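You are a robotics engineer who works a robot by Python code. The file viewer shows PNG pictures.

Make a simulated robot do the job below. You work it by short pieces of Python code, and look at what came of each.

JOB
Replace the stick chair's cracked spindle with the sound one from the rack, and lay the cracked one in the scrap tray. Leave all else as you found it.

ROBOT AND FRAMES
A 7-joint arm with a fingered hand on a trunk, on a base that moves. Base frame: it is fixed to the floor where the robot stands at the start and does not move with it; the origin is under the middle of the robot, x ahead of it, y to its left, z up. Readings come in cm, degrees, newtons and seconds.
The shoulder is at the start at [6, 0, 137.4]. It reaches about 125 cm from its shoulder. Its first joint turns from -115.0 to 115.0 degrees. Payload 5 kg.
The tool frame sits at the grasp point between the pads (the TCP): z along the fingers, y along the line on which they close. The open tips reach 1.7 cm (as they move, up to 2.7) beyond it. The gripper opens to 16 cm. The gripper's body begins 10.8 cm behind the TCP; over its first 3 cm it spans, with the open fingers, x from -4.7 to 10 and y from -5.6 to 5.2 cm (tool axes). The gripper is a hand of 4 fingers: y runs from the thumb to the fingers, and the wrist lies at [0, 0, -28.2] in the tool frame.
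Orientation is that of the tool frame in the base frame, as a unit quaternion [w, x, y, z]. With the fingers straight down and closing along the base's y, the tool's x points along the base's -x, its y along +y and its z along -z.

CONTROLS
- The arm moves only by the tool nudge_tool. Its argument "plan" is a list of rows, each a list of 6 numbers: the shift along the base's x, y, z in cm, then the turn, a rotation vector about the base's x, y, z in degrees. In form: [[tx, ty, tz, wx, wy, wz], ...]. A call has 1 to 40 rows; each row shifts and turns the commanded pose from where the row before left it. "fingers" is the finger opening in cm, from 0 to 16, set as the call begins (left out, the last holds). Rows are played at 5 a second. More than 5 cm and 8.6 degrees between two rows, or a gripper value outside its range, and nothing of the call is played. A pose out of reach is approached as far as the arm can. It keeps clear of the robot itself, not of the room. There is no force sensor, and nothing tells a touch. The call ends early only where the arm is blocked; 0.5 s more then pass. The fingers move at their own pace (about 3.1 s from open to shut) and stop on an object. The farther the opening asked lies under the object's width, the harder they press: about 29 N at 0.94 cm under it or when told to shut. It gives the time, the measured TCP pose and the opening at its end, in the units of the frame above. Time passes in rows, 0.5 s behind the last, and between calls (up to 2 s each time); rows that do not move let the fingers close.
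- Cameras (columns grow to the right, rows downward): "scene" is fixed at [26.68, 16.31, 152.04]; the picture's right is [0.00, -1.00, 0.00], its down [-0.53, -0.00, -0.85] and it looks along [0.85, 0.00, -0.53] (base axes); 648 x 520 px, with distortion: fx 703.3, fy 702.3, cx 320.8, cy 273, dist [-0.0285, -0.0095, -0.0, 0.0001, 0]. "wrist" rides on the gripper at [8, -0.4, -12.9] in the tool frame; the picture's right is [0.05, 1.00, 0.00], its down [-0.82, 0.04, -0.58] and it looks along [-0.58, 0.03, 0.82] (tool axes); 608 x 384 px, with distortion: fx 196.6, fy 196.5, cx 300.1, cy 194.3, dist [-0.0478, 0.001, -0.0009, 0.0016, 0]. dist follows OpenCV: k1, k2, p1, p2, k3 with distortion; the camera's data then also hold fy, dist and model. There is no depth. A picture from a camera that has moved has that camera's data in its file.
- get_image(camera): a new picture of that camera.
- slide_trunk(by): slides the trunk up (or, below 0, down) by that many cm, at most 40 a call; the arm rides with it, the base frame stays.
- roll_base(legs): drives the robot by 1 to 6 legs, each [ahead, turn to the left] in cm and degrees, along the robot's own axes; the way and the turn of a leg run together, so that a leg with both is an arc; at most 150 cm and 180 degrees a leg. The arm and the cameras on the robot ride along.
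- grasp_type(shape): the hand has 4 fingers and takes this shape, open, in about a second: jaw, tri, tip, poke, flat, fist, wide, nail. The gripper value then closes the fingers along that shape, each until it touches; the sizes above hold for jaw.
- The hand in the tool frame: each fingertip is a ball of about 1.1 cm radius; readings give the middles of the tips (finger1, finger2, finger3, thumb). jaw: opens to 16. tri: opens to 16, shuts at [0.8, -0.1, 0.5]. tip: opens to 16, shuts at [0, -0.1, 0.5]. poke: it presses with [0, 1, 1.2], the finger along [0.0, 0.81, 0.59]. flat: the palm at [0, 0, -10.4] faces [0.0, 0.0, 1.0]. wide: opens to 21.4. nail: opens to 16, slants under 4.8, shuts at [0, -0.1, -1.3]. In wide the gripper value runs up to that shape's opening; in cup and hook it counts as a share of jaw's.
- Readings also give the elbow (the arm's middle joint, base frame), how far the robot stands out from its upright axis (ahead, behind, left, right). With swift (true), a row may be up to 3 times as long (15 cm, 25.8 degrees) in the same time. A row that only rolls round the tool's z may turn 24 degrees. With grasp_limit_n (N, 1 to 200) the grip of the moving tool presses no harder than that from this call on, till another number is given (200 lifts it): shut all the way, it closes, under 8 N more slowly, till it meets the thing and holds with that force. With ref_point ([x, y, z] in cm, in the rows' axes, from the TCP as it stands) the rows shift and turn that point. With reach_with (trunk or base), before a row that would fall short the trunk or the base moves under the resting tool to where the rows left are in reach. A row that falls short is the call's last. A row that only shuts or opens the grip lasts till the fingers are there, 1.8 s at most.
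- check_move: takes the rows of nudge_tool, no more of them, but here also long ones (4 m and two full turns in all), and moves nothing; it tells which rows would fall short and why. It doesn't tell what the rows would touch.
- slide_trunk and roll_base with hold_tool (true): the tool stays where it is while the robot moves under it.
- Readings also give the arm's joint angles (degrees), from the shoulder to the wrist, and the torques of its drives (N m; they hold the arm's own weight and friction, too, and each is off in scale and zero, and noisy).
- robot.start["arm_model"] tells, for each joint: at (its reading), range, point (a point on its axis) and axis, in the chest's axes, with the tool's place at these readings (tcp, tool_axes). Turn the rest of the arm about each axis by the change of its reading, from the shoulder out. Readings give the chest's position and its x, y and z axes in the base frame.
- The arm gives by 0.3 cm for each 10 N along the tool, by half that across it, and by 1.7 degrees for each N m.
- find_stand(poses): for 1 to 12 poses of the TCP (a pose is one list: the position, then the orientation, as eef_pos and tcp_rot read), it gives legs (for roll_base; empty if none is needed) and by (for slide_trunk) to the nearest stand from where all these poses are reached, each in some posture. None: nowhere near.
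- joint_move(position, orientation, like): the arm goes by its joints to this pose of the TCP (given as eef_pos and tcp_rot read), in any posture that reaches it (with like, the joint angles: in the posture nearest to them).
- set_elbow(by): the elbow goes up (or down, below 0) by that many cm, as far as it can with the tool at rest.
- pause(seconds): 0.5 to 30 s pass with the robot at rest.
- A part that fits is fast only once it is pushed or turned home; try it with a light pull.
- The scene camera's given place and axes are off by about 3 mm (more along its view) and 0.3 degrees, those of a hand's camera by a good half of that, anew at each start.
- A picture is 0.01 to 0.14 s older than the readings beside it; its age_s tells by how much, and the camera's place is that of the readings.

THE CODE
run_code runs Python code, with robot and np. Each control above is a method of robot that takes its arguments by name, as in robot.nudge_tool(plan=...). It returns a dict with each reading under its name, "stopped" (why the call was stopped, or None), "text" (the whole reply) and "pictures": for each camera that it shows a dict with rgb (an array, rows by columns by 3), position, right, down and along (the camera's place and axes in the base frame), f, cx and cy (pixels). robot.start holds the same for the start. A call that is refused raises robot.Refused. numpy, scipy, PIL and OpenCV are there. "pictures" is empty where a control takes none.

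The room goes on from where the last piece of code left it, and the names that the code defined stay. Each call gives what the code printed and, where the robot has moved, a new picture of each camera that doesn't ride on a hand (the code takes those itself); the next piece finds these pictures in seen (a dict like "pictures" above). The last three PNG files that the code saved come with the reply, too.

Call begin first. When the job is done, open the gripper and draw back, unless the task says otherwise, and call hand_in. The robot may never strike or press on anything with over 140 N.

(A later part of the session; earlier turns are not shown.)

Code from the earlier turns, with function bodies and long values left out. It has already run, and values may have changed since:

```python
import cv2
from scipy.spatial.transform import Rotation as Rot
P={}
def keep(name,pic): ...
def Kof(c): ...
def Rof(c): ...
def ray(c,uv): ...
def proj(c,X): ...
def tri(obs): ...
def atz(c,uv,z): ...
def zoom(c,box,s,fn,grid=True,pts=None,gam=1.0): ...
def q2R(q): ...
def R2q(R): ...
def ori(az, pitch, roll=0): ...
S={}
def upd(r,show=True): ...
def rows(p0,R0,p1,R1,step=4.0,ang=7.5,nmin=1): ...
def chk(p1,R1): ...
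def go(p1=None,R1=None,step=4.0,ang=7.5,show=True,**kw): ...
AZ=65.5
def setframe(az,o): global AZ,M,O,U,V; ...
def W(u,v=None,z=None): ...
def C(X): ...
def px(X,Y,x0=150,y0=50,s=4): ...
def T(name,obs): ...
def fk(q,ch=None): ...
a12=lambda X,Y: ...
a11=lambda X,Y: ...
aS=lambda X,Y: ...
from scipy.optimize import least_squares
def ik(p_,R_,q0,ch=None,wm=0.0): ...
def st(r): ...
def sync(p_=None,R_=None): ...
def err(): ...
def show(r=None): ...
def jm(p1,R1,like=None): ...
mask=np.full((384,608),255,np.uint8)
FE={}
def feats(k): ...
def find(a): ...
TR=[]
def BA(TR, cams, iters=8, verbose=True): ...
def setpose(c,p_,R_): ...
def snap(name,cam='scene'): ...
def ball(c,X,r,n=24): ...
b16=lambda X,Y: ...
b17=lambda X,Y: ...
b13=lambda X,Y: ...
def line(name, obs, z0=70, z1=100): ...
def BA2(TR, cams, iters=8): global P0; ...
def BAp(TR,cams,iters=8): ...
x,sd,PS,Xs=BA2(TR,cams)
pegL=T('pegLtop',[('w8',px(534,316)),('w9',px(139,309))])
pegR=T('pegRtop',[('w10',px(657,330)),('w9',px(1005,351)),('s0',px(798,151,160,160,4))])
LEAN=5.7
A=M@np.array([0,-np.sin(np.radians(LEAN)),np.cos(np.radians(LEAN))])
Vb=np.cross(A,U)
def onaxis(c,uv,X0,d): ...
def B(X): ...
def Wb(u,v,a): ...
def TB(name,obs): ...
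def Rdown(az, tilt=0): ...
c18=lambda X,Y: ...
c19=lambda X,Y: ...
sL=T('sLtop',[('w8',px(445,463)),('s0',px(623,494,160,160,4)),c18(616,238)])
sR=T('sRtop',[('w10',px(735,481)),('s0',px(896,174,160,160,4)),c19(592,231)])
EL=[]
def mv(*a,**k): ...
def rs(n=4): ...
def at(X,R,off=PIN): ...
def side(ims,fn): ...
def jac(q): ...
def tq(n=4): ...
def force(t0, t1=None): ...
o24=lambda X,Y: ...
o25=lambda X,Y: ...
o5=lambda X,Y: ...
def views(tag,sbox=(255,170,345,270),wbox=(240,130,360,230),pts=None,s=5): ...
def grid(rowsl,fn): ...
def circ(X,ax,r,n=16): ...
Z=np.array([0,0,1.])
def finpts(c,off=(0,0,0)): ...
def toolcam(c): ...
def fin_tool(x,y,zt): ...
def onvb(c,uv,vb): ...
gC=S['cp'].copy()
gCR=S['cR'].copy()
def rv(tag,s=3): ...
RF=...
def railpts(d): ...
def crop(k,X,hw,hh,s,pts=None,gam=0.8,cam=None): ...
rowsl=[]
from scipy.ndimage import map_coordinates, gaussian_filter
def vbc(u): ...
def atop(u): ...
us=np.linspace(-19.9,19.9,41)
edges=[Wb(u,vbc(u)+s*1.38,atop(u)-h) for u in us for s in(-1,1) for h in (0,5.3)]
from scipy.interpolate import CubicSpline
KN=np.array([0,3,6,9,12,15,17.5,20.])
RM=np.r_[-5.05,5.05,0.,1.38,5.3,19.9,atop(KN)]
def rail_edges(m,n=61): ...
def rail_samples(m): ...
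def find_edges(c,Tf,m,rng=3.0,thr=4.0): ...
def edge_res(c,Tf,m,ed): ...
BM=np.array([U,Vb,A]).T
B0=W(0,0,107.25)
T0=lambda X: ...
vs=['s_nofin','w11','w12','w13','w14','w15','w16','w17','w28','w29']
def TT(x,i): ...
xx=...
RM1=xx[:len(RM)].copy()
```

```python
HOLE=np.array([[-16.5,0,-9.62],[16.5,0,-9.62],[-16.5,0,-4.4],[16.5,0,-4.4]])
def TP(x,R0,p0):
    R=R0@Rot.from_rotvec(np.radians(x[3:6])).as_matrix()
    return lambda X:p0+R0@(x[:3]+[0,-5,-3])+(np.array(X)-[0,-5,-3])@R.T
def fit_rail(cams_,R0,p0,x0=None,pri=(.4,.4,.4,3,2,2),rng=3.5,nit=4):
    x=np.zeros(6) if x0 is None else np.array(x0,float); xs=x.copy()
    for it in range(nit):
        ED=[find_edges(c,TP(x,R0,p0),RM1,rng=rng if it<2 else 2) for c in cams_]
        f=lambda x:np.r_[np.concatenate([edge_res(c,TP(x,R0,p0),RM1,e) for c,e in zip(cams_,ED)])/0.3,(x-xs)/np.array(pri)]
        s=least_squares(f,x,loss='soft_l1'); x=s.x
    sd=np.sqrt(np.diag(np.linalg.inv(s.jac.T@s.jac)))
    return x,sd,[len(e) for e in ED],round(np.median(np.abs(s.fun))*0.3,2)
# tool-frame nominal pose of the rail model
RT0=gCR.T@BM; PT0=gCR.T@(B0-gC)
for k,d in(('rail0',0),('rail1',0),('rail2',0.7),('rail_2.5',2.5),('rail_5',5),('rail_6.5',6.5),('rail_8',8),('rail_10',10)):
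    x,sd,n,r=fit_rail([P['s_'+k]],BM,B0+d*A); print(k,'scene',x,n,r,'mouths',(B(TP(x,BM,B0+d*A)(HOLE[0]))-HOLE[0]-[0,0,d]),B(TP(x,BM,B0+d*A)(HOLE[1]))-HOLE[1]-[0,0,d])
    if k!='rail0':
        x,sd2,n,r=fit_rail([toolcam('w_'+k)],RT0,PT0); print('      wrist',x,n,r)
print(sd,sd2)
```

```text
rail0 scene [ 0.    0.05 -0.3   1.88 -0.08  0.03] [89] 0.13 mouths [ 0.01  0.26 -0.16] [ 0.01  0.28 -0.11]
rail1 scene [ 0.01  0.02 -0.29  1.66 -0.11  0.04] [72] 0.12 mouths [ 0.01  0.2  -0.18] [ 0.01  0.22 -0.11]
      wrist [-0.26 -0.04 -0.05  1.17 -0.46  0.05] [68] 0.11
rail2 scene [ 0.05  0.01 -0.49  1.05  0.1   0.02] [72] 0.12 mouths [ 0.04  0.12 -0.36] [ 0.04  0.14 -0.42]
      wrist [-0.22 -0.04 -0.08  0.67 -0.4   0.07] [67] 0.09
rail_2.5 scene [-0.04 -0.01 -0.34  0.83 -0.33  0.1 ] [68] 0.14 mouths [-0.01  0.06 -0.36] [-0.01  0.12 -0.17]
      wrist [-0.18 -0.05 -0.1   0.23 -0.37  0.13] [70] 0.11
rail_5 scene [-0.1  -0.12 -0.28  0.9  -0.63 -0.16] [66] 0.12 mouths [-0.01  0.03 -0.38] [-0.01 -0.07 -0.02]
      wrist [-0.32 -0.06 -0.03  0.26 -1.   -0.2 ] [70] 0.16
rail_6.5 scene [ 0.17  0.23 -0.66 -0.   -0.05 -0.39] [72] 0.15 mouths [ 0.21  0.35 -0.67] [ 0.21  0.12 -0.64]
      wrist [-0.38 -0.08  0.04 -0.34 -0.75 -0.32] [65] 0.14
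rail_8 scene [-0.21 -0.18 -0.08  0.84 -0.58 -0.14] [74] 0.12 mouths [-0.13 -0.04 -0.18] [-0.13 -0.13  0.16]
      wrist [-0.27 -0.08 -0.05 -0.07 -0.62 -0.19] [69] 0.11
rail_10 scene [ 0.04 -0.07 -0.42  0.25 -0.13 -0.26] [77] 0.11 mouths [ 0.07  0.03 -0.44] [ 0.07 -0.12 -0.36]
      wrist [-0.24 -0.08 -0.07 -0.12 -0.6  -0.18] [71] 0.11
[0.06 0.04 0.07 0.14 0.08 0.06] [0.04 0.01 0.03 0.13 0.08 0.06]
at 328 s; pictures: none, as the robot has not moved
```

```python
mouthB=np.array([[-16.5,-0.03,-9.77],[16.5,-0.17,-9.77]])
handP=gC+M@np.array([-0.08,0.05,0.0]); handR=Rot.from_rotvec(M@np.radians([0.05,0.43,-0.08])).as_matrix()@gCR
mouthT=(T0(mouthB)-handP)@handR; print('mouths in tool',mouthT)
def rail_pose(pL,pR,axis,mT=None,upT=None):
    # hand pose that puts the two mouths at pL,pR with the hole axis along axis
    mT=mouthT if mT is None else mT; upT=handR.T@A if upT is None else upT
    Rr=Rot.align_vectors([(pR-pL)/np.linalg.norm(pR-pL),axis],[(mT[1]-mT[0])/np.linalg.norm(mT[1]-mT[0]),upT],weights=[100,1])[0].as_matrix()
    return (pL+pR)/2-Rr@mT.mean(0),Rr
pL=pegL.copy();pR=pegR.copy();pL[2]=pR[2]=78.5
hP,hR=rail_pose(pL,pR,Z); print(C(hP),Rot.from_matrix(hR@Rdown(AZ+90).T).as_rotvec(degrees=True)@M)
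mv(gC+12*A,step=1)
mv(W(10,-9,117),step=2)
mv(W(55,-6,117),hR,step=2.5)
mv(W(63.3,0,104),step=2.5)
mv(W(63.3,6,96),step=2)
for h in (7,6,5,4): mv(hP+h*Z,hR,wait=1,step=2)
rs(4)
mv(hP+3*Z,hR,wait=2)
print(fit_rail([toolcam(snap('w_h0','wrist'))],RT0,PT0))
snap('s_h0')
pp=[pL,pR,pL-3.3*Z,pR-3.3*Z]
side([zoom('s_h0',(270,150,410,310),6,None,gam=0.6,pts=pp),zoom('w_h0',(230,60,400,310),3.8,None,gam=0.7,pts=pp)],'a.png')
```

```text
mouths in tool [[ 16.38   4.88   7.39]
 [-16.62   4.81   7.15]]
[63.28 10.82 85.77] [0.05 0.42 0.29]
t 328.7 uvz [  0.04  -5.74 116.17] err [ 0.04  0.18 -0.04] [-0.04  0.43 -0.21] w 2.65 J [-14.1, 29.9, 24.9, 117.8, -28.7, 33.0, 60.3] T [-0.73, -33.02, 4.14, -12.1, -0.41, -0.74, 0.22] 
t 330.3 uvz [ 10.01  -9.08 116.96] err [ 0.01 -0.08 -0.04] [0.14 0.11 0.02] w 2.65 J [-4.6, 22.9, 26.1, 129.2, -28.0, 27.6, 53.9] T [-1.02, -27.1, 3.47, -11.1, -0.47, -0.41, 0.28] 
t 334.5 uvz [ 55.36  -5.85 116.94] err [ 0.36  0.15 -0.06] [ 0.41  0.15 -0.03] w 2.65 J [50.0, 27.5, 28.9, 121.8, -21.3, 35.5, -5.9] T [1.14, -31.39, 5.14, -11.67, -0.3, -0.66, 0.29] 
t 336.4 uvz [ 63.29   0.12 103.93] err [-0.01  0.12 -0.07] [ 0.41  0.15 -0.03] w 2.65 J [46.6, 45.7, 21.5, 108.6, -29.1, 31.1, -5.3] T [-0.42, -40.55, 5.28, -9.37, -0.41, -0.51, 0.18] 
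t 337.9 uvz [63.28  6.09 96.06] err [-0.02  0.09  0.06] [ 0.3   0.13 -0.03] w 2.65 J [40.9, 56.1, 18.4, 98.4, -29.9, 30.3, -3.6] T [-0.04, -45.9, 6.34, -10.09, -0.07, -0.67, 0.2] 
t 339.2 uvz [63.26 10.78 92.58] err [-0.02 -0.04 -0.19] [ 0.3   0.13 -0.03] w 2.65 J [38.4, 62.0, 18.2, 89.7, -29.3, 32.9, -4.0] T [-0.71, -47.55, 6.77, -9.67, -0.25, -0.54, 0.3] 
t 339.9 uvz [63.33 10.77 91.69] err [ 0.05 -0.05 -0.08] [ 0.3   0.13 -0.03] w 2.65 J [38.7, 63.1, 18.8, 89.2, -30.9, 32.7, -2.9] T [0.87, -47.11, 6.65, -10.25, -0.33, -0.48, 0.22] 
t 340.6 uvz [63.39 10.86 90.8 ] err [0.11 0.04 0.03] [ 0.3   0.13 -0.03] w 2.65 J [38.5, 64.0, 18.5, 88.6, -31.0, 32.3, -2.9] T [0.8, -47.7, 5.87, -9.21, -0.36, -0.64, 0.29] 
t 341.3 uvz [63.37 10.7  89.7 ] err [ 0.09 -0.12 -0.07] [ 0.3   0.13 -0.03] w 2.65 J [38.3, 64.8, 18.1, 88.3, -31.1, 31.7, -2.9] T [0.95, -48.91, 5.95, -10.55, -0.27, -0.44, 0.39] 
rs [ 0.06 -0.04 -0.07] [ 0.3   0.13 -0.03]
t 341.9 uvz [63.35 10.87 88.85] err [0.07 0.05 0.08] [-0.06  0.16 -0.03] w 2.65 J [38.0, 65.8, 17.9, 87.4, -31.0, 32.0, -2.9] T [-0.15, -47.72, 6.82, -9.82, -0.11, -0.45, 0.28] 
(array([-0.34, -0.1 , -0.01, -1.33, -0.64, -0.16]), array([0.04, 0.  , 0.02, 0.08, 0.08, 0.05]), [85], np.float64(0.14))
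at 342 s; pictures: scene, a.png
```

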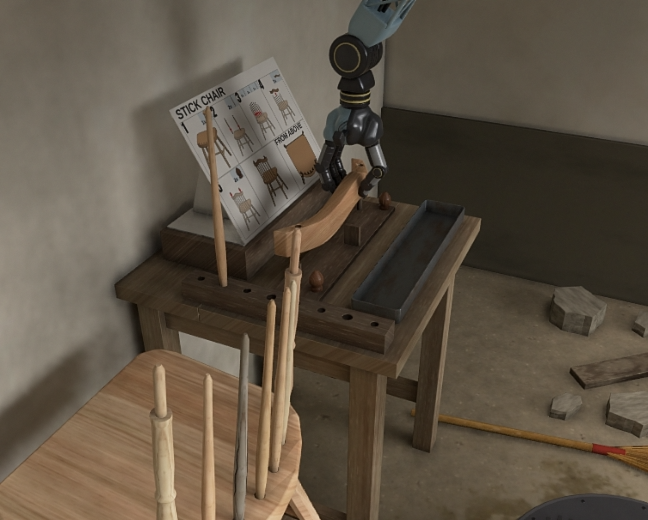

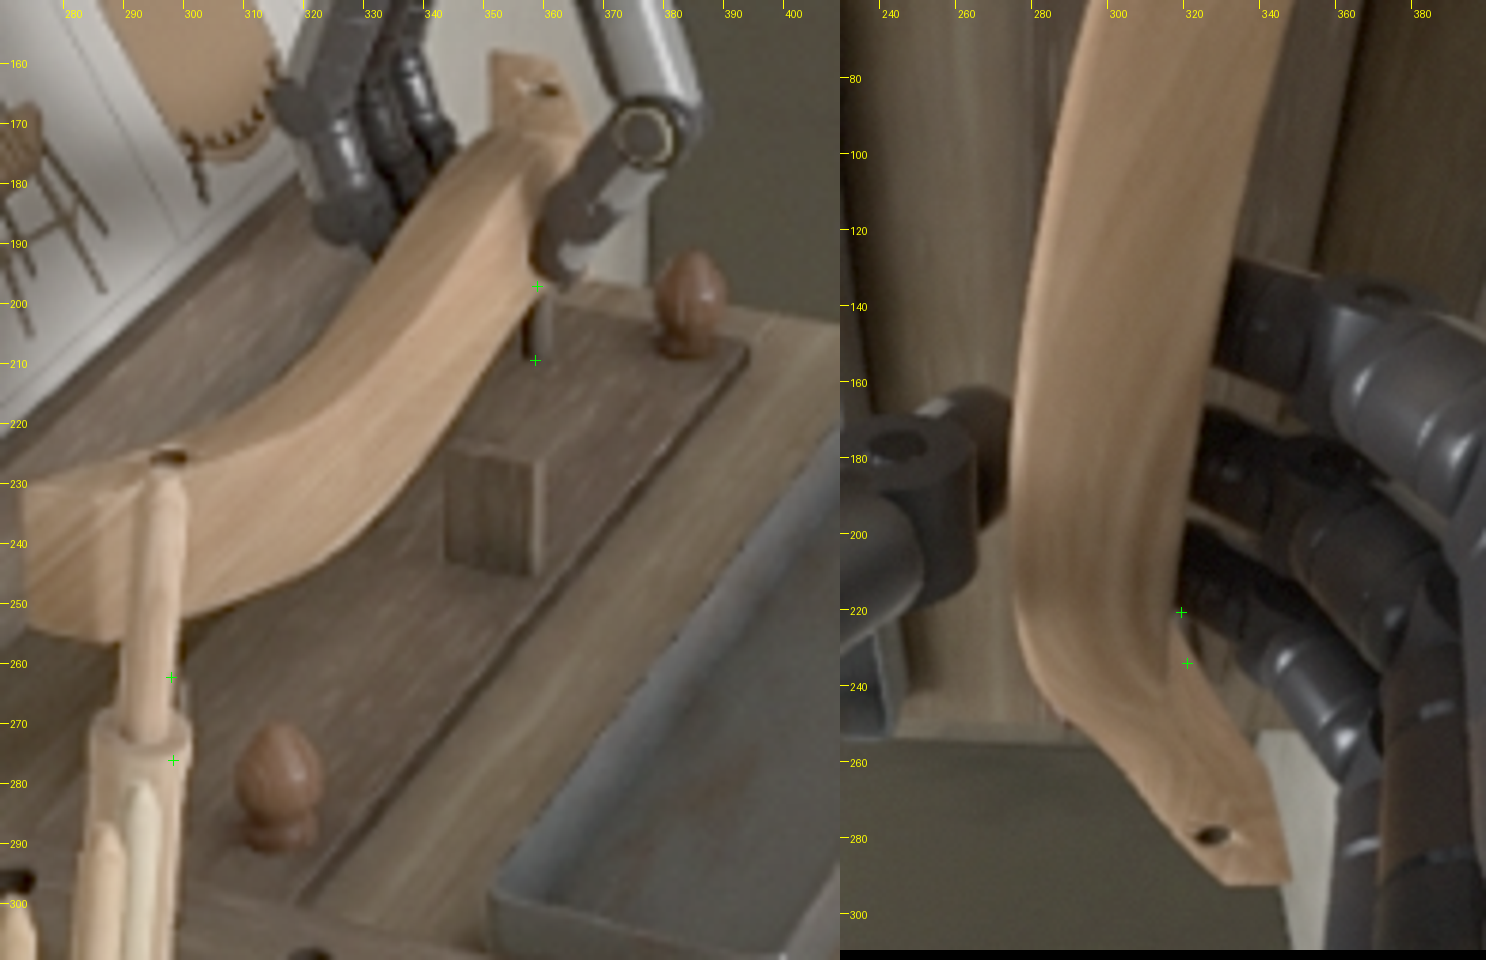

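```python
xw10=np.array([-0.24,-0.08,-0.07,-0.12,-0.6,-0.18])
def holesT(xw):
    # hole points in the tool frame: the trusted state at d=10 plus the change seen by the wrist camera
    ref=np.array([[-16.5,-0.03,-9.77],[16.5,-0.17,-9.77],[-16.5,-0.03,-4.55],[16.5,-0.17,-4.55]])
    refT=(T0(ref)-handP)@handR
    return refT+TP(xw,RT0,PT0)(HOLE)-TP(xw10,RT0,PT0)(HOLE)
def cmp(k,xw,hp,hR_):
    H=holesT(xw)@hR_.T+hp; print('holes',C(H).tolist(),'scene px',proj(k,H[2:]).round(1).tolist()); return H
H=cmp('s_rail_10',xw10,handP+10*A,handR); print('seen',px(528,172,97,287,9),px(236,400,276,135,9))
xs_=[fit_rail([toolcam(snap('w_h0','wrist'))],RT0,PT0,x0=[-0.3,-0.1,0,-1,-0.6,-0.16])[0] for i in range(2)]; print(xs_)
xw=np.mean(xs_,0)
H=cmp('s_h0',xw,S['cp'],S['cR'])
snap('s_h0')
side([crop('s_h0',H[2],25,35,12,pts=list(H)+pp,gam=0.7),crop('s_h0',H[3]-3*Z,25,35,12,pts=list(H)+pp,gam=0.7)],'a.png')
```

```text
holes [[-16.5, -0.05, 107.48], [16.5, -0.19, 107.46], [-16.5, -0.57, 112.67], [16.5, -0.71, 112.66]] scene px [[154.2, 304.4], [301.8, 178.4]]
seen (155.16666666666666, 305.6111111111111) (301.72222222222223, 178.94444444444446)
[array([-0.34, -0.1 , -0.01, -1.33, -0.65, -0.16]), array([-0.34, -0.1 , -0.01, -1.35, -0.65, -0.16])]
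holes [[46.72, 15.45, 81.44], [79.72, 15.57, 81.47], [46.72, 15.56, 86.66], [79.72, 15.68, 86.69]] scene px [[297.2, 227.3], [360.0, 165.6]]
s_h0 (np.int64(272), np.int64(192), np.int64(322), np.int64(262)) 12
s_h0 (np.int64(335), np.int64(142), np.int64(385), np.int64(212)) 12
at 342 s; pictures: a.png
```

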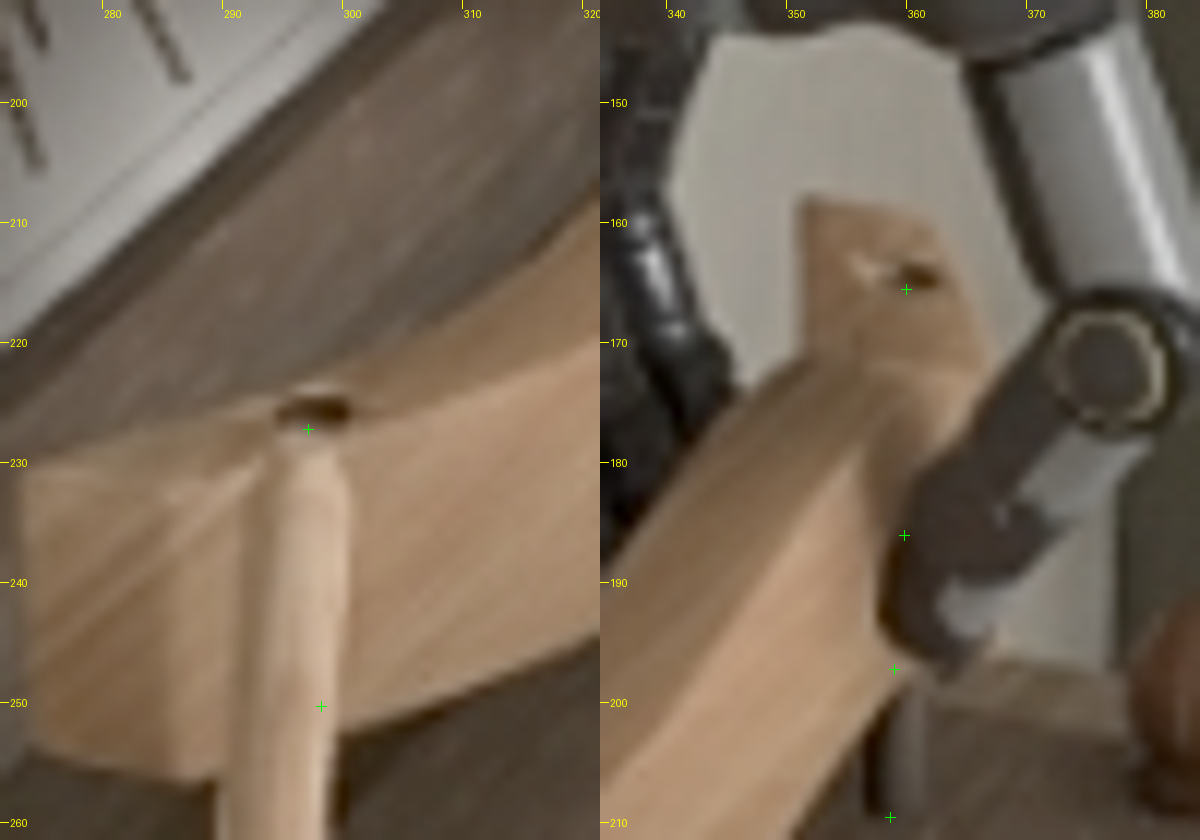

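```python
LM=[(X,np.array([FE[a][2][int(np.argmin(np.linalg.norm(FE[a][0]-uv,axis=1)))] for a,uv in o])) for X,o in zip(Xs,TR)]
def locate(k,verbose=True,rad=5,maxd=120):
    c=P[k]; global mask
    m0=mask; mask=np.full((384,608),255,np.uint8); feats(k); mask=m0
    uv,_,de=FE[k]; XX=np.array([l[0] for l in LM]); Y=(XX-c['position'])@Rof(c).T
    ok=np.where((Y[:,2]>5)&(np.hypot(Y[:,0],Y[:,1])<1.7*Y[:,2]))[0]; pr=proj(c,XX[ok]); prs=[]
    for i,q in zip(ok,pr):
        j=np.where(np.linalg.norm(uv-q,axis=1)<rad)[0]
        if len(j)==0: continue
        dd=np.linalg.norm(de[j][:,None]-LM[i][1][None],axis=2).min(1)
        if dd.min()<0.5: prs.append((XX[i],uv[j[dd.argmin()]]))
    X=np.array([a for a,b in prs]);uvv=np.array([b for a,b in prs])
    def f(x):
        d=dict(c); setpose(d,c['position']+M@x[:3],Rot.from_rotvec(M@np.radians(x[3:])).as_matrix()@Rof(c).T)
        return np.r_[(proj(d,X)-uvv).ravel()/0.4,x/0.5]
    s=least_squares(f,np.zeros(6),loss='cauchy'); sd=np.sqrt(np.diag(np.linalg.inv(s.jac.T@s.jac)))
    print(k,len(X),'near',(np.linalg.norm(X-c['position'],axis=1)<60).sum(),s.x,'sd',sd,'med',np.median(np.abs(s.fun))*0.4); return s.x
for k in ['w_h0','w28','w29','w_rail1','w18','w19','w20']:
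    try: locate(k)
    except Exception as e: print(k,e)
c=P['s_h0']; tips=S['cp']+np.array(S['r']['fingertips'])@S['cR'].T
zoom(c,(300,130,400,210),12,'a.png',gam=0.6,pts=ball(c,tips[3],1.25,16))
zoom('w_h0',(0,0,608,384),2,'b.png',gam=0.6,pts=[W(87,1.57,77.62),W(40.73,1.38,77.65),W(40.8,-8.17,77.43),W(87,-8,77.6),sR+3*Z,sL+3*Z])
```

```text
w_h0 17 near 13 [ 0.17  0.02 -0.34  0.14 -0.17  0.12] sd [0.2  0.19 0.15 0.15 0.41 0.29] med 0.3401989614379346
w28 51 near 0 [ 0.12  0.08  0.25 -0.14 -0.04 -0.1 ] sd [0.11 0.18 0.13 0.09 0.07 0.08] med 0.41021737968631555
w29 38 near 14 [ 0.11 -0.22  0.08 -0.06 -0.22 -0.09] sd [0.11 0.19 0.14 0.11 0.07 0.08] med 0.3991887875024389
w_rail1 32 near 11 [ 0.17 -0.02  0.07 -0.05 -0.01 -0.04] sd [0.1  0.17 0.13 0.1  0.07 0.07] med 0.3062483921790857
w18 8 near 8 [-0.03  0.02 -0.1  -0.32  0.14 -0.59] sd [0.08 0.2  0.05 0.45 0.12 0.12] med 0.12850214060978624
w19 4 near 2 [-0.07  0.1  -0.22 -0.8   0.18 -0.34] sd [0.46 0.38 0.29 0.51 0.29 0.38] med 0.1453689398629537
w20 33 near 8 [-0.06 -0.08  0.16 -0.23  0.01  0.07] sd [0.1  0.12 0.1  0.09 0.05 0.04] med 0.22448246782353465
at 342 s; pictures: a.png, b.png
```

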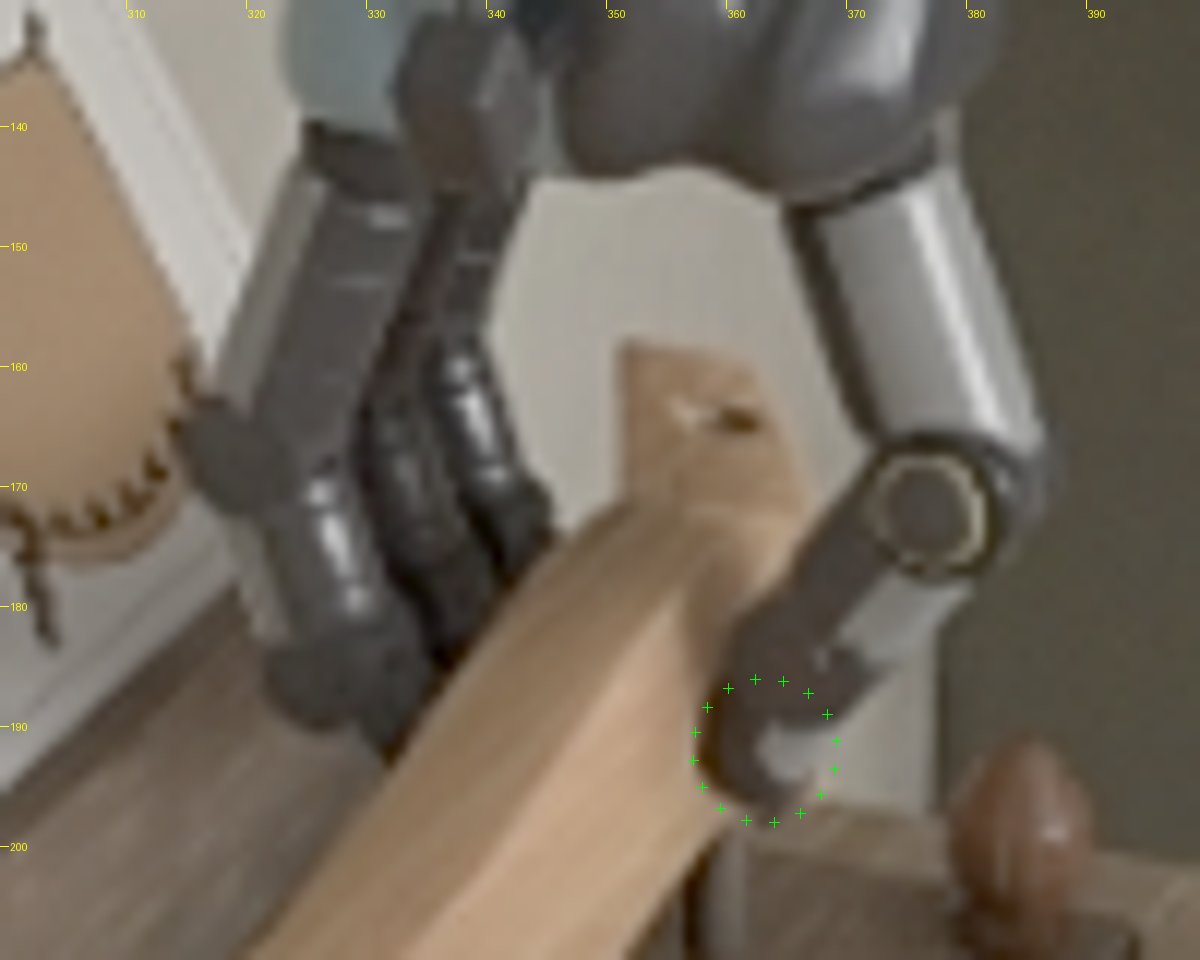

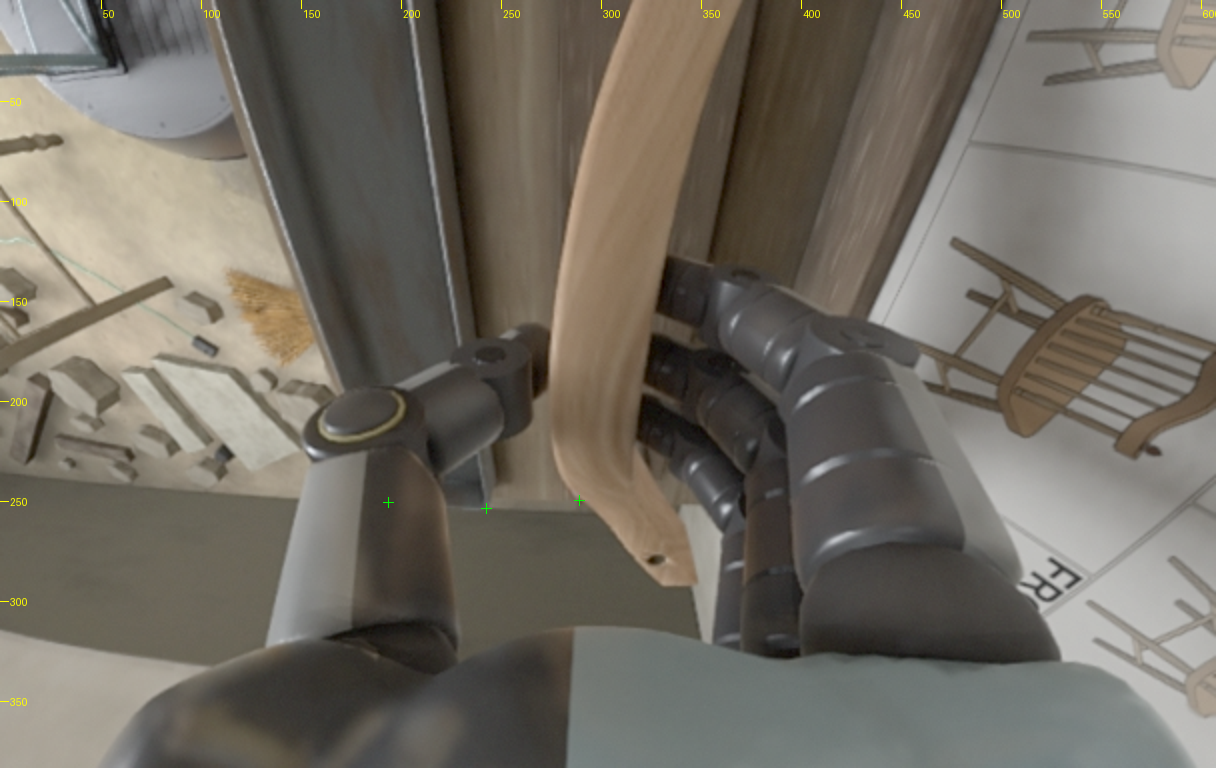

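```python
H=holesT(xw); upT=(H[2]+H[3]-H[0]-H[1]); upT/=np.linalg.norm(upT)
off=-0.05*U+0.03*V
hP,hR=rail_pose(pL+off,pR+off,Z,H[:2],upT); print(C(hP),Rot.from_matrix(hR@Rdown(AZ+90).T).as_rotvec(degrees=True)@M)
mv(hP+1.0*Z,hR,step=0.7,wait=2)
t1=tq(5)
def wf(x0): return fit_rail([toolcam(snap('w_h1','wrist'))],RT0,PT0,x0=x0)[0]
x0=wf(xw); print(x0)
for h in (0.3,-0.3,-0.9,-1.5):
    mv(hP+h*Z,step=0.2,wait=1); f=force(t1,tq(3)); x1=wf(x0); print(h,f,x1-x0)
    if np.abs(f).max()>6 or np.abs((x1-x0)[3:]).max()>1.0: break
snap('s_h1'); side([zoom('s_h1',(260,160,410,310),6,None,gam=0.6),zoom('w_h1',(230,60,400,310),3.6,None,gam=0.7)],'a.png')
```

```text
[63.33 10.86 85.71] [1.27 0.47 0.27]
t 343.0 uvz [63.41 10.71 86.65] err [ 0.08 -0.14 -0.06] [-0.16  0.36  0.  ] w 2.65 J [38.1, 67.6, 17.4, 87.2, -31.4, 29.3, -3.0] T [-0.33, -47.4, 5.93, -10.14, -0.25, -0.54, 0.44] 
[-0.36 -0.1  -0.01 -1.39 -0.63 -0.2 ]
t 346.0 uvz [63.51 10.78 85.94] err [ 0.18 -0.08 -0.07] [-0.16  0.36  0.  ] w 2.49 J [37.9, 68.3, 17.2, 86.6, -31.4, 29.1, -3.1] T [-1.18, -47.93, 6.41, -10.52, -0.11, -0.3, 0.3] 
0.3 [ 0.1  0.4 -0.4] [ 0.06 -0.06 -0.06  0.35 -0.5  -0.23]
t 347.7 uvz [63.21 10.72 85.25] err [-0.12 -0.14 -0.16] [-0.16  0.36  0.  ] w 2.49 J [37.7, 68.9, 17.0, 86.3, -31.4, 28.8, -3.1] T [0.23, -48.0, 5.85, -8.52, -0.3, -0.6, 0.21] 
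-0.3 [ 0.2 -0.1 -0.1] [ 0.04 -0.06 -0.05  0.32 -0.53 -0.25]
t 349.7 uvz [63.37 10.71 84.78] err [ 0.04 -0.14 -0.03] [-0.05  0.38  0.  ] w 2.47 J [37.7, 69.3, 16.8, 86.1, -31.5, 28.5, -3.1] T [0.63, -49.14, 6.14, -7.25, -0.32, -0.42, 0.04] 
-0.9 [ 0.6 -1.1  0.5] [ 0.06 -0.05 -0.07  0.49 -0.08 -0.17]
t 351.5 uvz [63.43 10.83 84.14] err [ 0.1  -0.02 -0.07] [-0.08  0.02  0.11] w 2.46 J [37.3, 69.9, 16.3, 85.8, -31.6, 27.9, -2.7] T [1.67, -49.62, 4.93, -10.04, -0.68, -0.26, 0.37] 
-1.5 [ 2.2 -1.1  1. ] [ 0.04 -0.04 -0.07  0.3   0.02 -0.15]
at 352 s; pictures: scene, a.png
```

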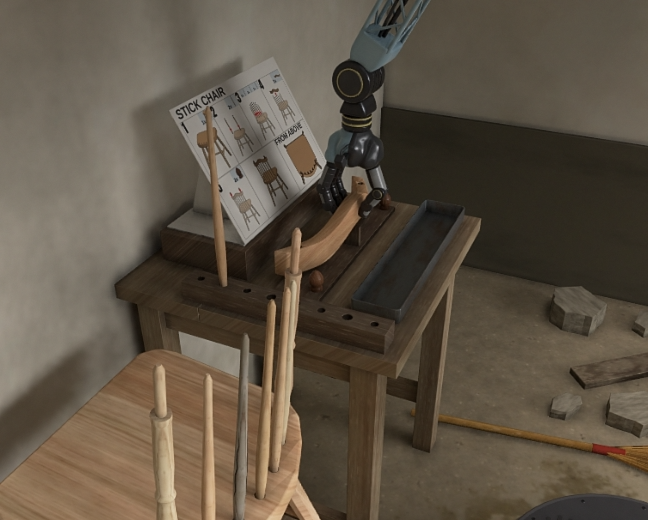

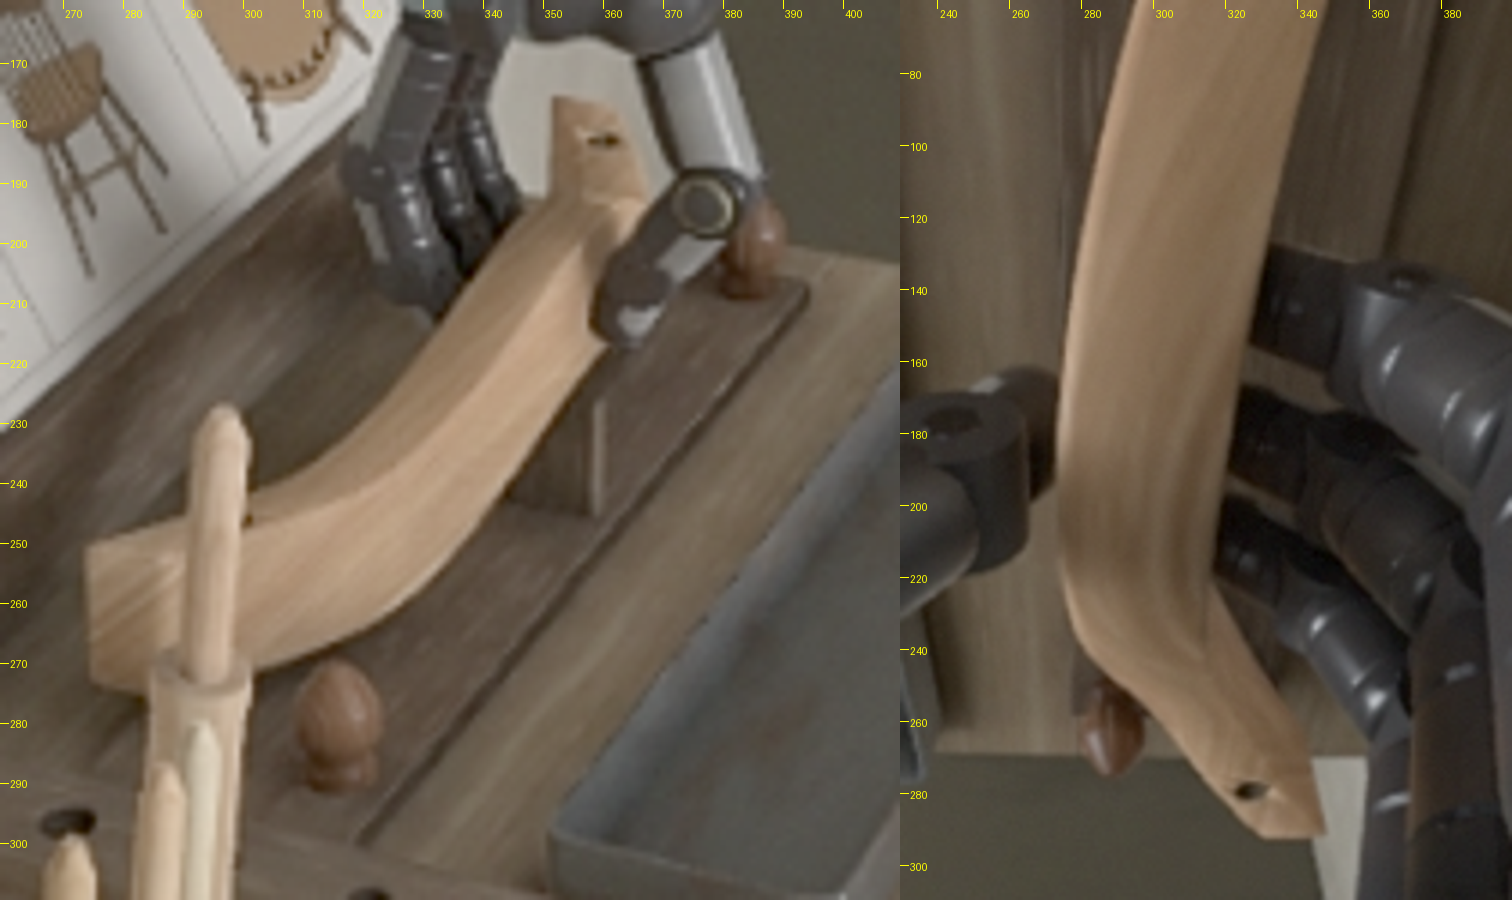

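```python
for h in (-2.2,-2.8,-3.1,-3.35,-3.6):
    mv(hP+h*Z,step=0.2,wait=1); f=force(t1,tq(3)); x1=wf(x0); print(h,f,x1-x0)
    if f[2]<-2.5 or np.abs((x1-x0)[3:]).max()>1.5: break
hold_cmd=(S['cp'].copy(),S['cR'].copy()); print(C(S['cp']))
snap('s_h2'); side([zoom('s_h2',(260,160,410,310),6,None,gam=0.6),zoom('w_h1',(230,60,400,310),3.6,None,gam=0.7)],'a.png')
```

```text
t 353.5 uvz [63.45 10.99 83.52] err [0.12 0.14 0.01] [-0.08  0.02  0.11] w 2.47 J [37.1, 70.6, 16.2, 85.1, -31.6, 27.8, -2.8] T [0.49, -49.51, 5.13, -9.74, -0.4, -0.31, 0.18] 
-2.2 [ 0.5 -0.2  0.7] [ 0.04 -0.05 -0.06  0.11 -0.04 -0.05]
t 355.6 uvz [63.39 10.88 82.89] err [ 0.06  0.02 -0.02] [-0.08  0.02  0.11] w 2.47 J [36.8, 71.2, 15.9, 84.9, -31.6, 27.5, -2.6] T [0.64, -49.89, 5.58, -8.87, 0.16, -0.43, 0.16] 
-2.8 [-0.3 -0.   1.5] [ 0.02 -0.05 -0.06  0.05 -0.15 -0.1 ]
t 357.2 uvz [63.34 10.92 82.85] err [0.01 0.06 0.24] [-0.08  0.02  0.11] w 2.47 J [36.8, 71.3, 15.9, 84.7, -31.6, 27.4, -2.7] T [-0.18, -46.18, 6.12, -8.57, -0.32, -0.73, 0.42] 
-3.1 [ 0.8  1.1 -2.9] [ 0.03 -0.06 -0.05  0.34 -0.01 -0.11]
[63.33 10.86 82.61]
at 358 s; pictures: scene, a.png
```

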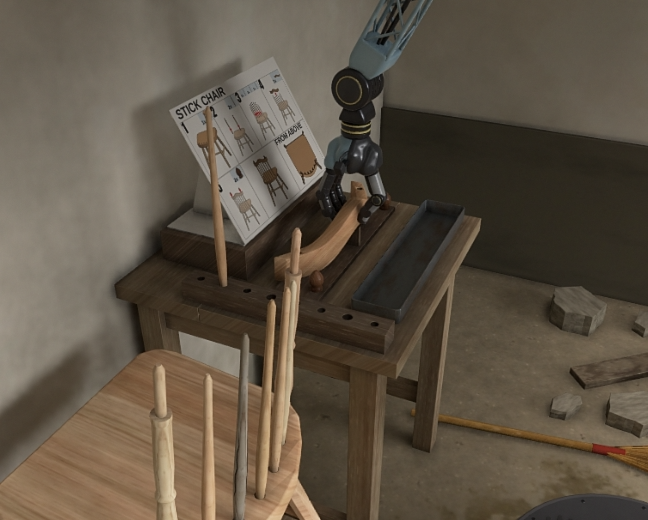

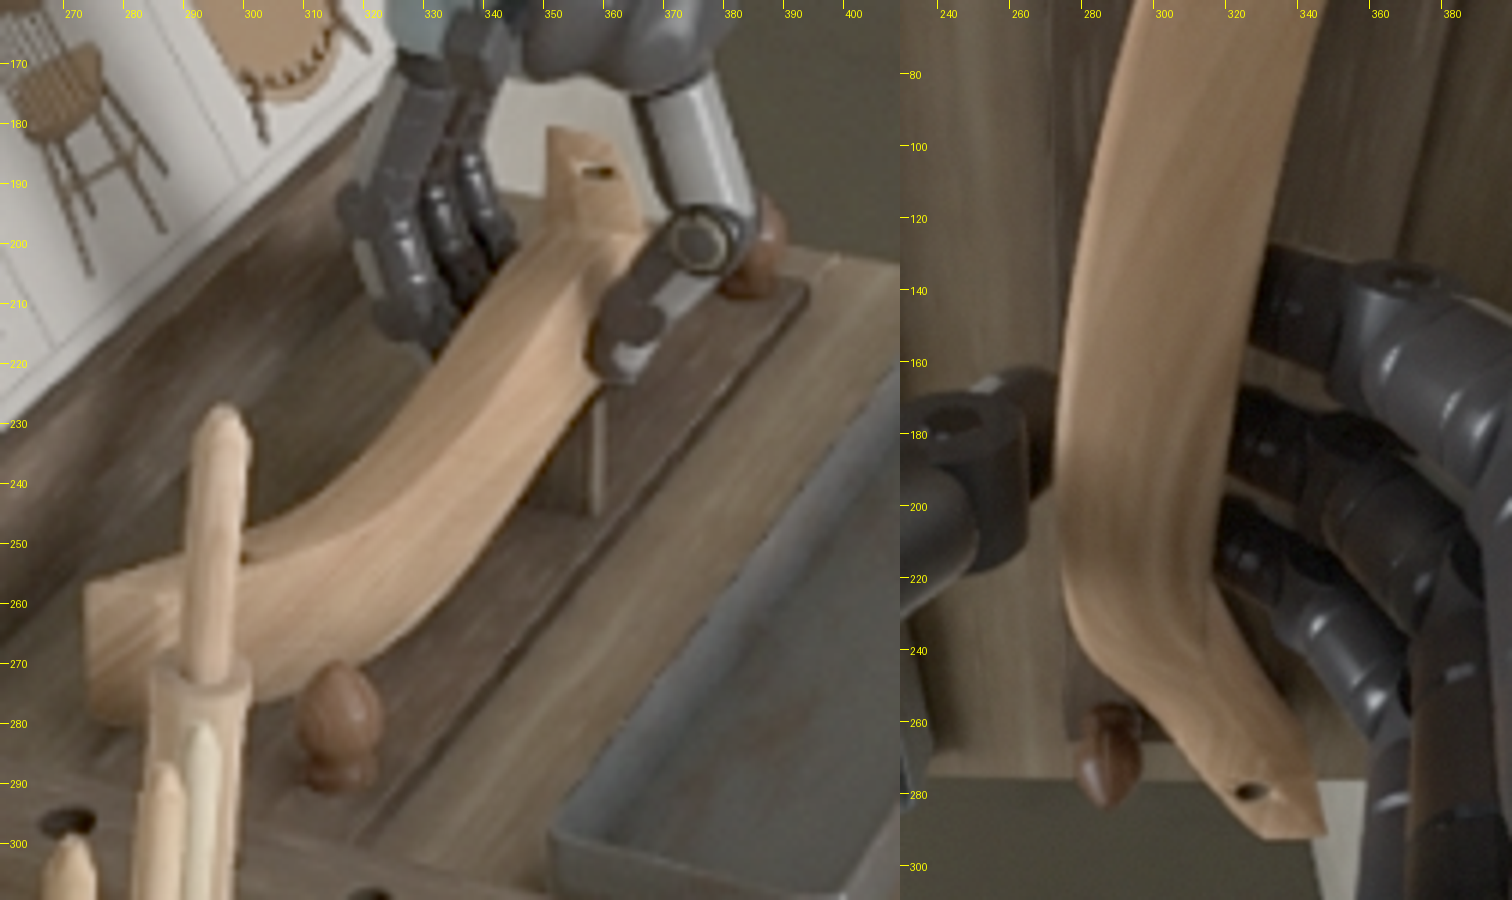

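```python
mv(S['cp']+0.15*Z,wait=1)
mv(fingers=5.5,wait=8)
xrel=wf(x0); print('after release',xrel); P['w_rel']=P['w_h1']; rel_cmd=(S['cp'].copy(),S['cR'].copy()); show()
mv(S['cp']+8*Z,step=1.5)
mv(W(60,0,104)); mv(W(50,-14,120))
snap('s_bare')
def chest(u,v,h,z):
    a=np.radians(AZ+h); return (W(u,v,z),np.array([[np.cos(a),-np.sin(a),0],[np.sin(a),np.cos(a),0],[0,0,1]]))
def Rside(az,tilt):
    return Rot.from_rotvec(U*np.radians(tilt)).as_matrix()@ori(az,0)
RS=Rside(AZ-11,LEAN)
for ch in [(20,-81,0,125),(20,-81,0,110),(10,-85,0,125),(10,-85,0,110),(0,-88,0,120)]:
    print(ch)
    for nm,pp_,RR_ in [('cr',W(-5.5,-2.6,90),RS),('cr_back',W(-7,-12,100),RS),('spare',W(34,25.4,100),ori(AZ,0)),('tray',W(64,-3.3,77),Rdown(AZ+90)),('tray2',W(64,-3.3,77),Rdown(AZ-90))]:
        q,e=ik(pp_,RR_,np.array([0,70,20,110,-16,-80,20.]),ch=chest(*ch),wm=0.3); print('  ',nm,q,e,C(fk(q,chest(*ch))[2][3]))
```

```text
t 358.7 uvz [63.37 10.94 82.9 ] err [0.04 0.08 0.14] [-0.08  0.02 -0.  ] w 2.47 J [36.8, 71.2, 15.9, 84.8, -31.6, 27.5, -2.7] T [-0.91, -48.01, 5.54, -10.47, -0.23, -0.33, 0.3] 
t 361.9 uvz [63.37 10.95 82.88] err [0.04 0.09 0.12] [ 0.05 -0.07 -0.  ] w 5.48 J [36.8, 71.2, 15.8, 84.8, -31.6, 27.3, -2.7] T [1.0, -46.13, 5.43, -7.73, -0.08, -0.4, 0.31] 
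after release [-0.32 -0.18 -0.1  -1.13 -0.64 -0.31]
t 361.9 uvz [63.37 10.95 82.88] err [0.04 0.09 0.12] [ 0.05 -0.07 -0.  ] w 5.48 J [36.8, 71.2, 15.8, 84.8, -31.6, 27.3, -2.7] T [1.0, -46.13, 5.43, -7.73, -0.08, -0.4, 0.31] 
t 363.6 uvz [63.44 10.79 90.84] err [ 0.11 -0.06  0.08] [ 0.16 -0.04 -0.  ] w 5.48 J [38.8, 63.7, 18.5, 89.5, -31.5, 30.8, -2.5] T [-0.03, -45.23, 6.11, -9.64, -0.07, -0.27, 0.42] 
t 365.1 uvz [ 59.84  -0.27 103.82] err [-0.16 -0.27 -0.18] [ 0.44 -0.22  0.11] w 5.49 J [43.4, 43.9, 19.9, 112.7, -29.1, 26.8, -2.3] T [1.34, -36.97, 4.34, -6.74, -0.09, -0.47, 0.21] 
t 366.8 uvz [ 49.95 -14.05 120.13] err [-0.05 -0.05  0.13] [ 0.35 -0.35  0.11] w 5.49 J [54.8, 15.6, 34.1, 135.1, -15.3, 31.4, -8.3] T [0.3, -20.53, 2.7, -9.68, -0.15, -0.23, 0.25] 
(20, -81, 0, 125)
   cr [  20.7  112.9   63.1  103.5  -30.9 -105.4   18.6] 0.0 [ 32.37 -31.34 103.79]
   cr_back [ -32.8   64.1    9.9  120.2   48.  -104.9   88. ] 0.0 [ -5.97 -36.1  142.98]
   spare [ 32.6  75.4  33.2  82.9 -24.  -55.3  70. ] 0.0 [ 44.51 -32.27 134.1 ]
   tray [ 37.6  73.8  11.8  62.9 -16.2  44.9 -22.6] 0.01 [ 49.26 -35.56 134.88]
   tray2 [ 22.   74.7 -18.7  62.9  25.4  46.2 134.7] 0.01 [ 39.72 -29.89 134.24]
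(20, -81, 0, 110)
   cr [ -13.3   62.4   24.3  114.9   31.7 -103.5   70.4] 0.0 [  7.66 -30.59 129.65]
   cr_back [ -25.7   46.6   18.6  128.4   47.  -101.3   77.2] 0.0 [  1.8  -40.39 141.33]
   spare [ 36.5  62.9  39.   89.6 -18.1 -48.4  67. ] 0.0 [ 45.14 -36.44 129.76]
   tray [ 38.3  61.2  12.6  68.4 -14.   51.8 -23.4] 0.01 [ 47.62 -38.51 130.37]
   tray2 [ 20.4  62.4 -21.   68.4  23.3  53.2 135.1] 0.01 [ 37.52 -32.34 129.57]
(10, -85, 0, 125)
   cr [  27.5  104.2   55.4  105.3  -26.  -101.1   28.4] 0.0 [ 28.9  -34.98 110.39]
   cr_back [ -15.5   64.9   14.1  123.4   32.  -108.9   84.3] 0.01 [ -3.58 -34.02 142.39]
   spare [ 34.2  78.4  30.   69.7 -33.4 -47.2  81.8] 0.0 [ 36.11 -36.73 131.39]
   tray [ 38.9  88.4  13.7  29.3 -15.4  63.2 -31.4] 0.02 [ 40.6  -39.45 122.21]
   tray2 [ 33.4  88.1  -8.5  29.4   9.5  62.8 141.9] 0.02 [ 38.07 -37.6  122.4 ]
(10, -85, 0, 110)
   cr [  10.7   69.    38.6  116.7   10.1 -104.5   56. ] 0.0 [ 16.22 -31.53 124.75]
   cr_back [  -8.4   47.1   23.2  131.9   32.7 -102.3   75.1] 0.0 [  2.57 -40.41 141.08]
   spare [ 39.7  67.5  38.7  77.  -29.6 -39.3  76.3] 0.0 [ 38.19 -40.81 126.  ]
   tray [ 39.9  74.1  13.3  40.3 -13.9  66.6 -30.6] 0.01 [ 40.76 -40.66 119.65]
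   tray2 [ 31.3  74.1 -12.7  40.3  13.4  66.5 139.7] 0.01 [ 36.35 -37.5  119.64]
(0, -88, 0, 120)
   cr [ 32.8  91.1  49.3 109.8 -19.3 -96.9  38.1] 0.0 [ 24.24 -38.33 116.24]
   cr_back [  43.    95.6   61.8  128.3  -24.7 -102.5   18.3] 0.0 [ 30.95 -43.22 113.11]
   spare [ 35.3  78.5  26.3  57.  -44.6 -39.4  98.3] 0.01 [ 27.14 -40.35 126.17]
   tray [ 40.6  93.9  16.6  10.5 -17.2  70.  -37.5] 4.43 [ 31.28 -43.61 112.49]
   tray2 [ 39.4  93.6   2.7  10.5  -2.8  69.8 141.1] 4.42 [ 31.29 -43.6  112.57]
at 367 s; pictures: scene
```

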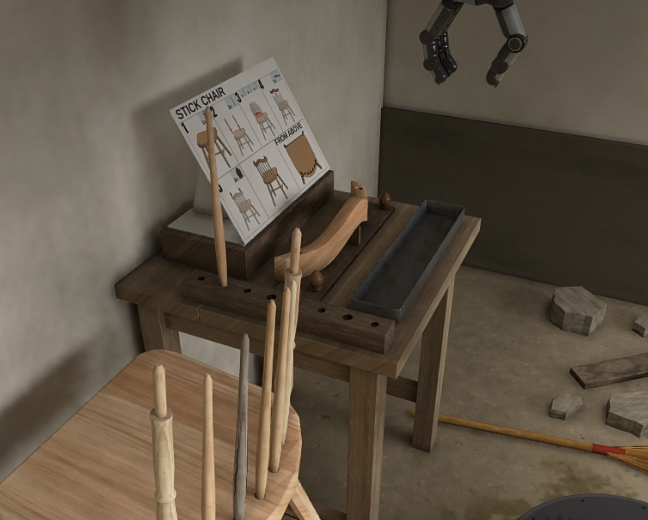

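```python
for ch in [(10,-88,0,100),(10,-88,0,110)]:
    print(ch)
    for nm,pp_,RR_ in [('cr',W(-5.5,-2.6,90),RS),('cr_back',W(-7,-12,100),RS),('spare',W(34,25.4,100),ori(AZ,0)),('tray',W(62,-3.3,77),Rdown(AZ+90))]:
        q,e=ik(pp_,RR_,np.array([0,70,20,110,-16,-80,20.]),ch=chest(*ch),wm=0.3); print('  ',nm,q,e,C(fk(q,chest(*ch))[2][3]))
r=upd(robot.roll_base(legs=[[0,-40],[-34.5,0],[0,39.5]]),False); sync(); EL.clear(); show(); print(r['robot x, y, heading'],C(r['chest position']))
```

```text
(10, -88, 0, 100)
   cr [  9.6  56.2  38.2 117.4  18.3 -95.2  57.7] 0.0 [ 14.59 -38.8  124.96]
   cr_back [  1.2  37.2  33.4 130.6  32.8 -92.9  65.5] 0.0 [  8.3  -48.92 137.59]
   spare [ 42.3  66.1  49.5  71.9 -26.2 -28.2  68.1] 0.0 [ 39.04 -45.21 117.67]
   tray [ 37.2  71.3  13.7  33.3 -13.4  76.3 -29.5] 0.02 [ 38.58 -42.66 112.04]
(10, -88, 0, 110)
   cr [  13.4   71.5   41.9  112.8    7.  -101.5   51.8] 0.0 [ 18.39 -34.3  122.8 ]
   cr_back [  -3.6   49.    27.1  128.4   29.2 -101.    70.7] 0.0 [  5.5  -42.02 139.86]
   spare [ 37.9  70.3  40.   70.5 -30.9 -35.7  76.6] 0.0 [ 37.35 -42.34 123.73]
   tray [ 37.2  77.4  13.6  33.4 -14.2  70.2 -29.3] 0.02 [ 39.19 -41.87 116.8 ]
t 372.9 uvz [ 29.42 -40.48 120.16] err [0. 0. 0.] [0. 0. 0.] w 5.49 J [54.8, 15.8, 34.1, 134.8, -15.2, 31.8, -8.5] T [0.09, -18.79, 3.26, -10.47, -0.11, -0.66, 0.28] 
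[72.76, -57.41, 64.4] [ 11.21 -86.95 137.51]
at 373 s; pictures: scene
```

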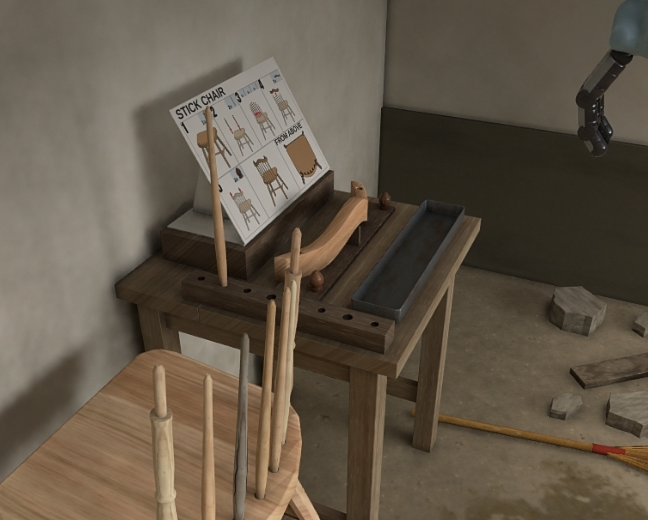

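```python
mv(W(15,-24,122),ori(AZ,70))
upd(robot.slide_trunk(by=-30,hold_tool=True),False); sync(); EL.clear(); show()
q,e=ik(W(2,-16,110),ori(AZ-5,10),np.array([5,50,30,125,20,-90,65.]),wm=0.3); print(q,e)
r=robot.check_move(plan=rows(S['cp'],S['cR'],W(2,-16,110),ori(AZ-5,10),4,7.5)); print(r['text'])
```

```text
t 376.1 uvz [ 14.89 -24.   121.94] err [-0.11 -0.   -0.06] [-0.02 -0.21 -0.  ] w 5.49 J [8.1, 16.4, 5.1, 129.7, -0.6, 14.0, 86.3] T [0.18, -25.31, 0.03, -11.34, -0.27, -1.21, 0.18] 
t 381.0 uvz [ 14.91 -23.82 122.12] err [0. 0. 0.] [0. 0. 0.] w 5.49 J [13.1, -2.6, 9.2, 109.4, 2.3, 53.1, 84.3] T [0.54, -16.65, 1.05, -15.53, -0.18, -1.04, 0.15] 
[ 14.9  16.9  36.2 141.8  29.  -62.4  69.3] 0.0
would fall short: row 5, 6 (row 5: the arm would meet the robot's body; short by 1.0 cm and 3.0 degrees; another posture of the arm reaches the last pose; with reach_with the robot looks for a place from which the rows are in reach)
fingertips at the last pose, as now bent (base frame): [[97.9, 10.1, 112.6], [97.7, 9.6, 109.7], [97.5, 9.2, 106.7], [90.8, 13.3, 109.8]]
at 381 s; pictures: scene
```

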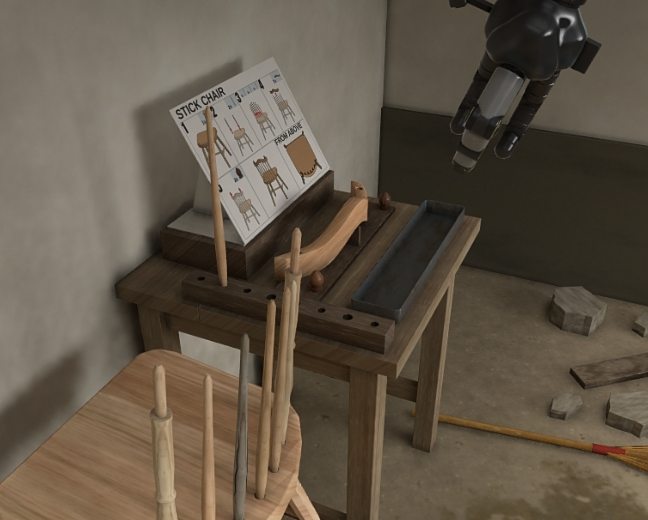

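```python
pp_=W(6,-8,126);RR_=ori(AZ-5,10)
q,e=ik(pp_,RR_,np.array([8,15,20,125,20,-50,70.]),wm=0.1); print(q,e)
jm(pp_,RR_,q); EL.clear()
for tg in [(W(2,-14,110),ori(AZ-5,3)),(W(-7,-12,97),RS)]:
    r=robot.check_move(plan=rows(S['cp'],S['cR'],*tg,4,7.5)); print(r['text'][:200])
```

```text
[  8.4   4.3  19.7 126.   28.9 -33.5  66.5] 0.0
t 384.8 uvz [  5.92  -8.02 126.04] err [-0.08 -0.02  0.04] [-0.07  0.23 -0.11] w 5.49 J [3.5, 4.2, 14.6, 125.8, 28.9, -33.1, 67.0] T [-0.48, -18.17, 0.48, -15.25, -0.89, -2.18, 0.01] 
every row is in reach
fingertips at the last pose, as now bent (base frame): [[98.6, 11.7, 113.0], [98.5, 11.6, 110.0], [98.5, 11.5, 107.0], [91.7, 15.3, 110.0]]
every row is in reach
fingertips at the last pose, as now bent (base frame): [[90.9, 16.5, 100.0], [91.0, 16.8, 97.0], [91.2, 17.1, 94.0], [84.6, 21.1, 97.1]]
at 385 s; pictures: scene
```

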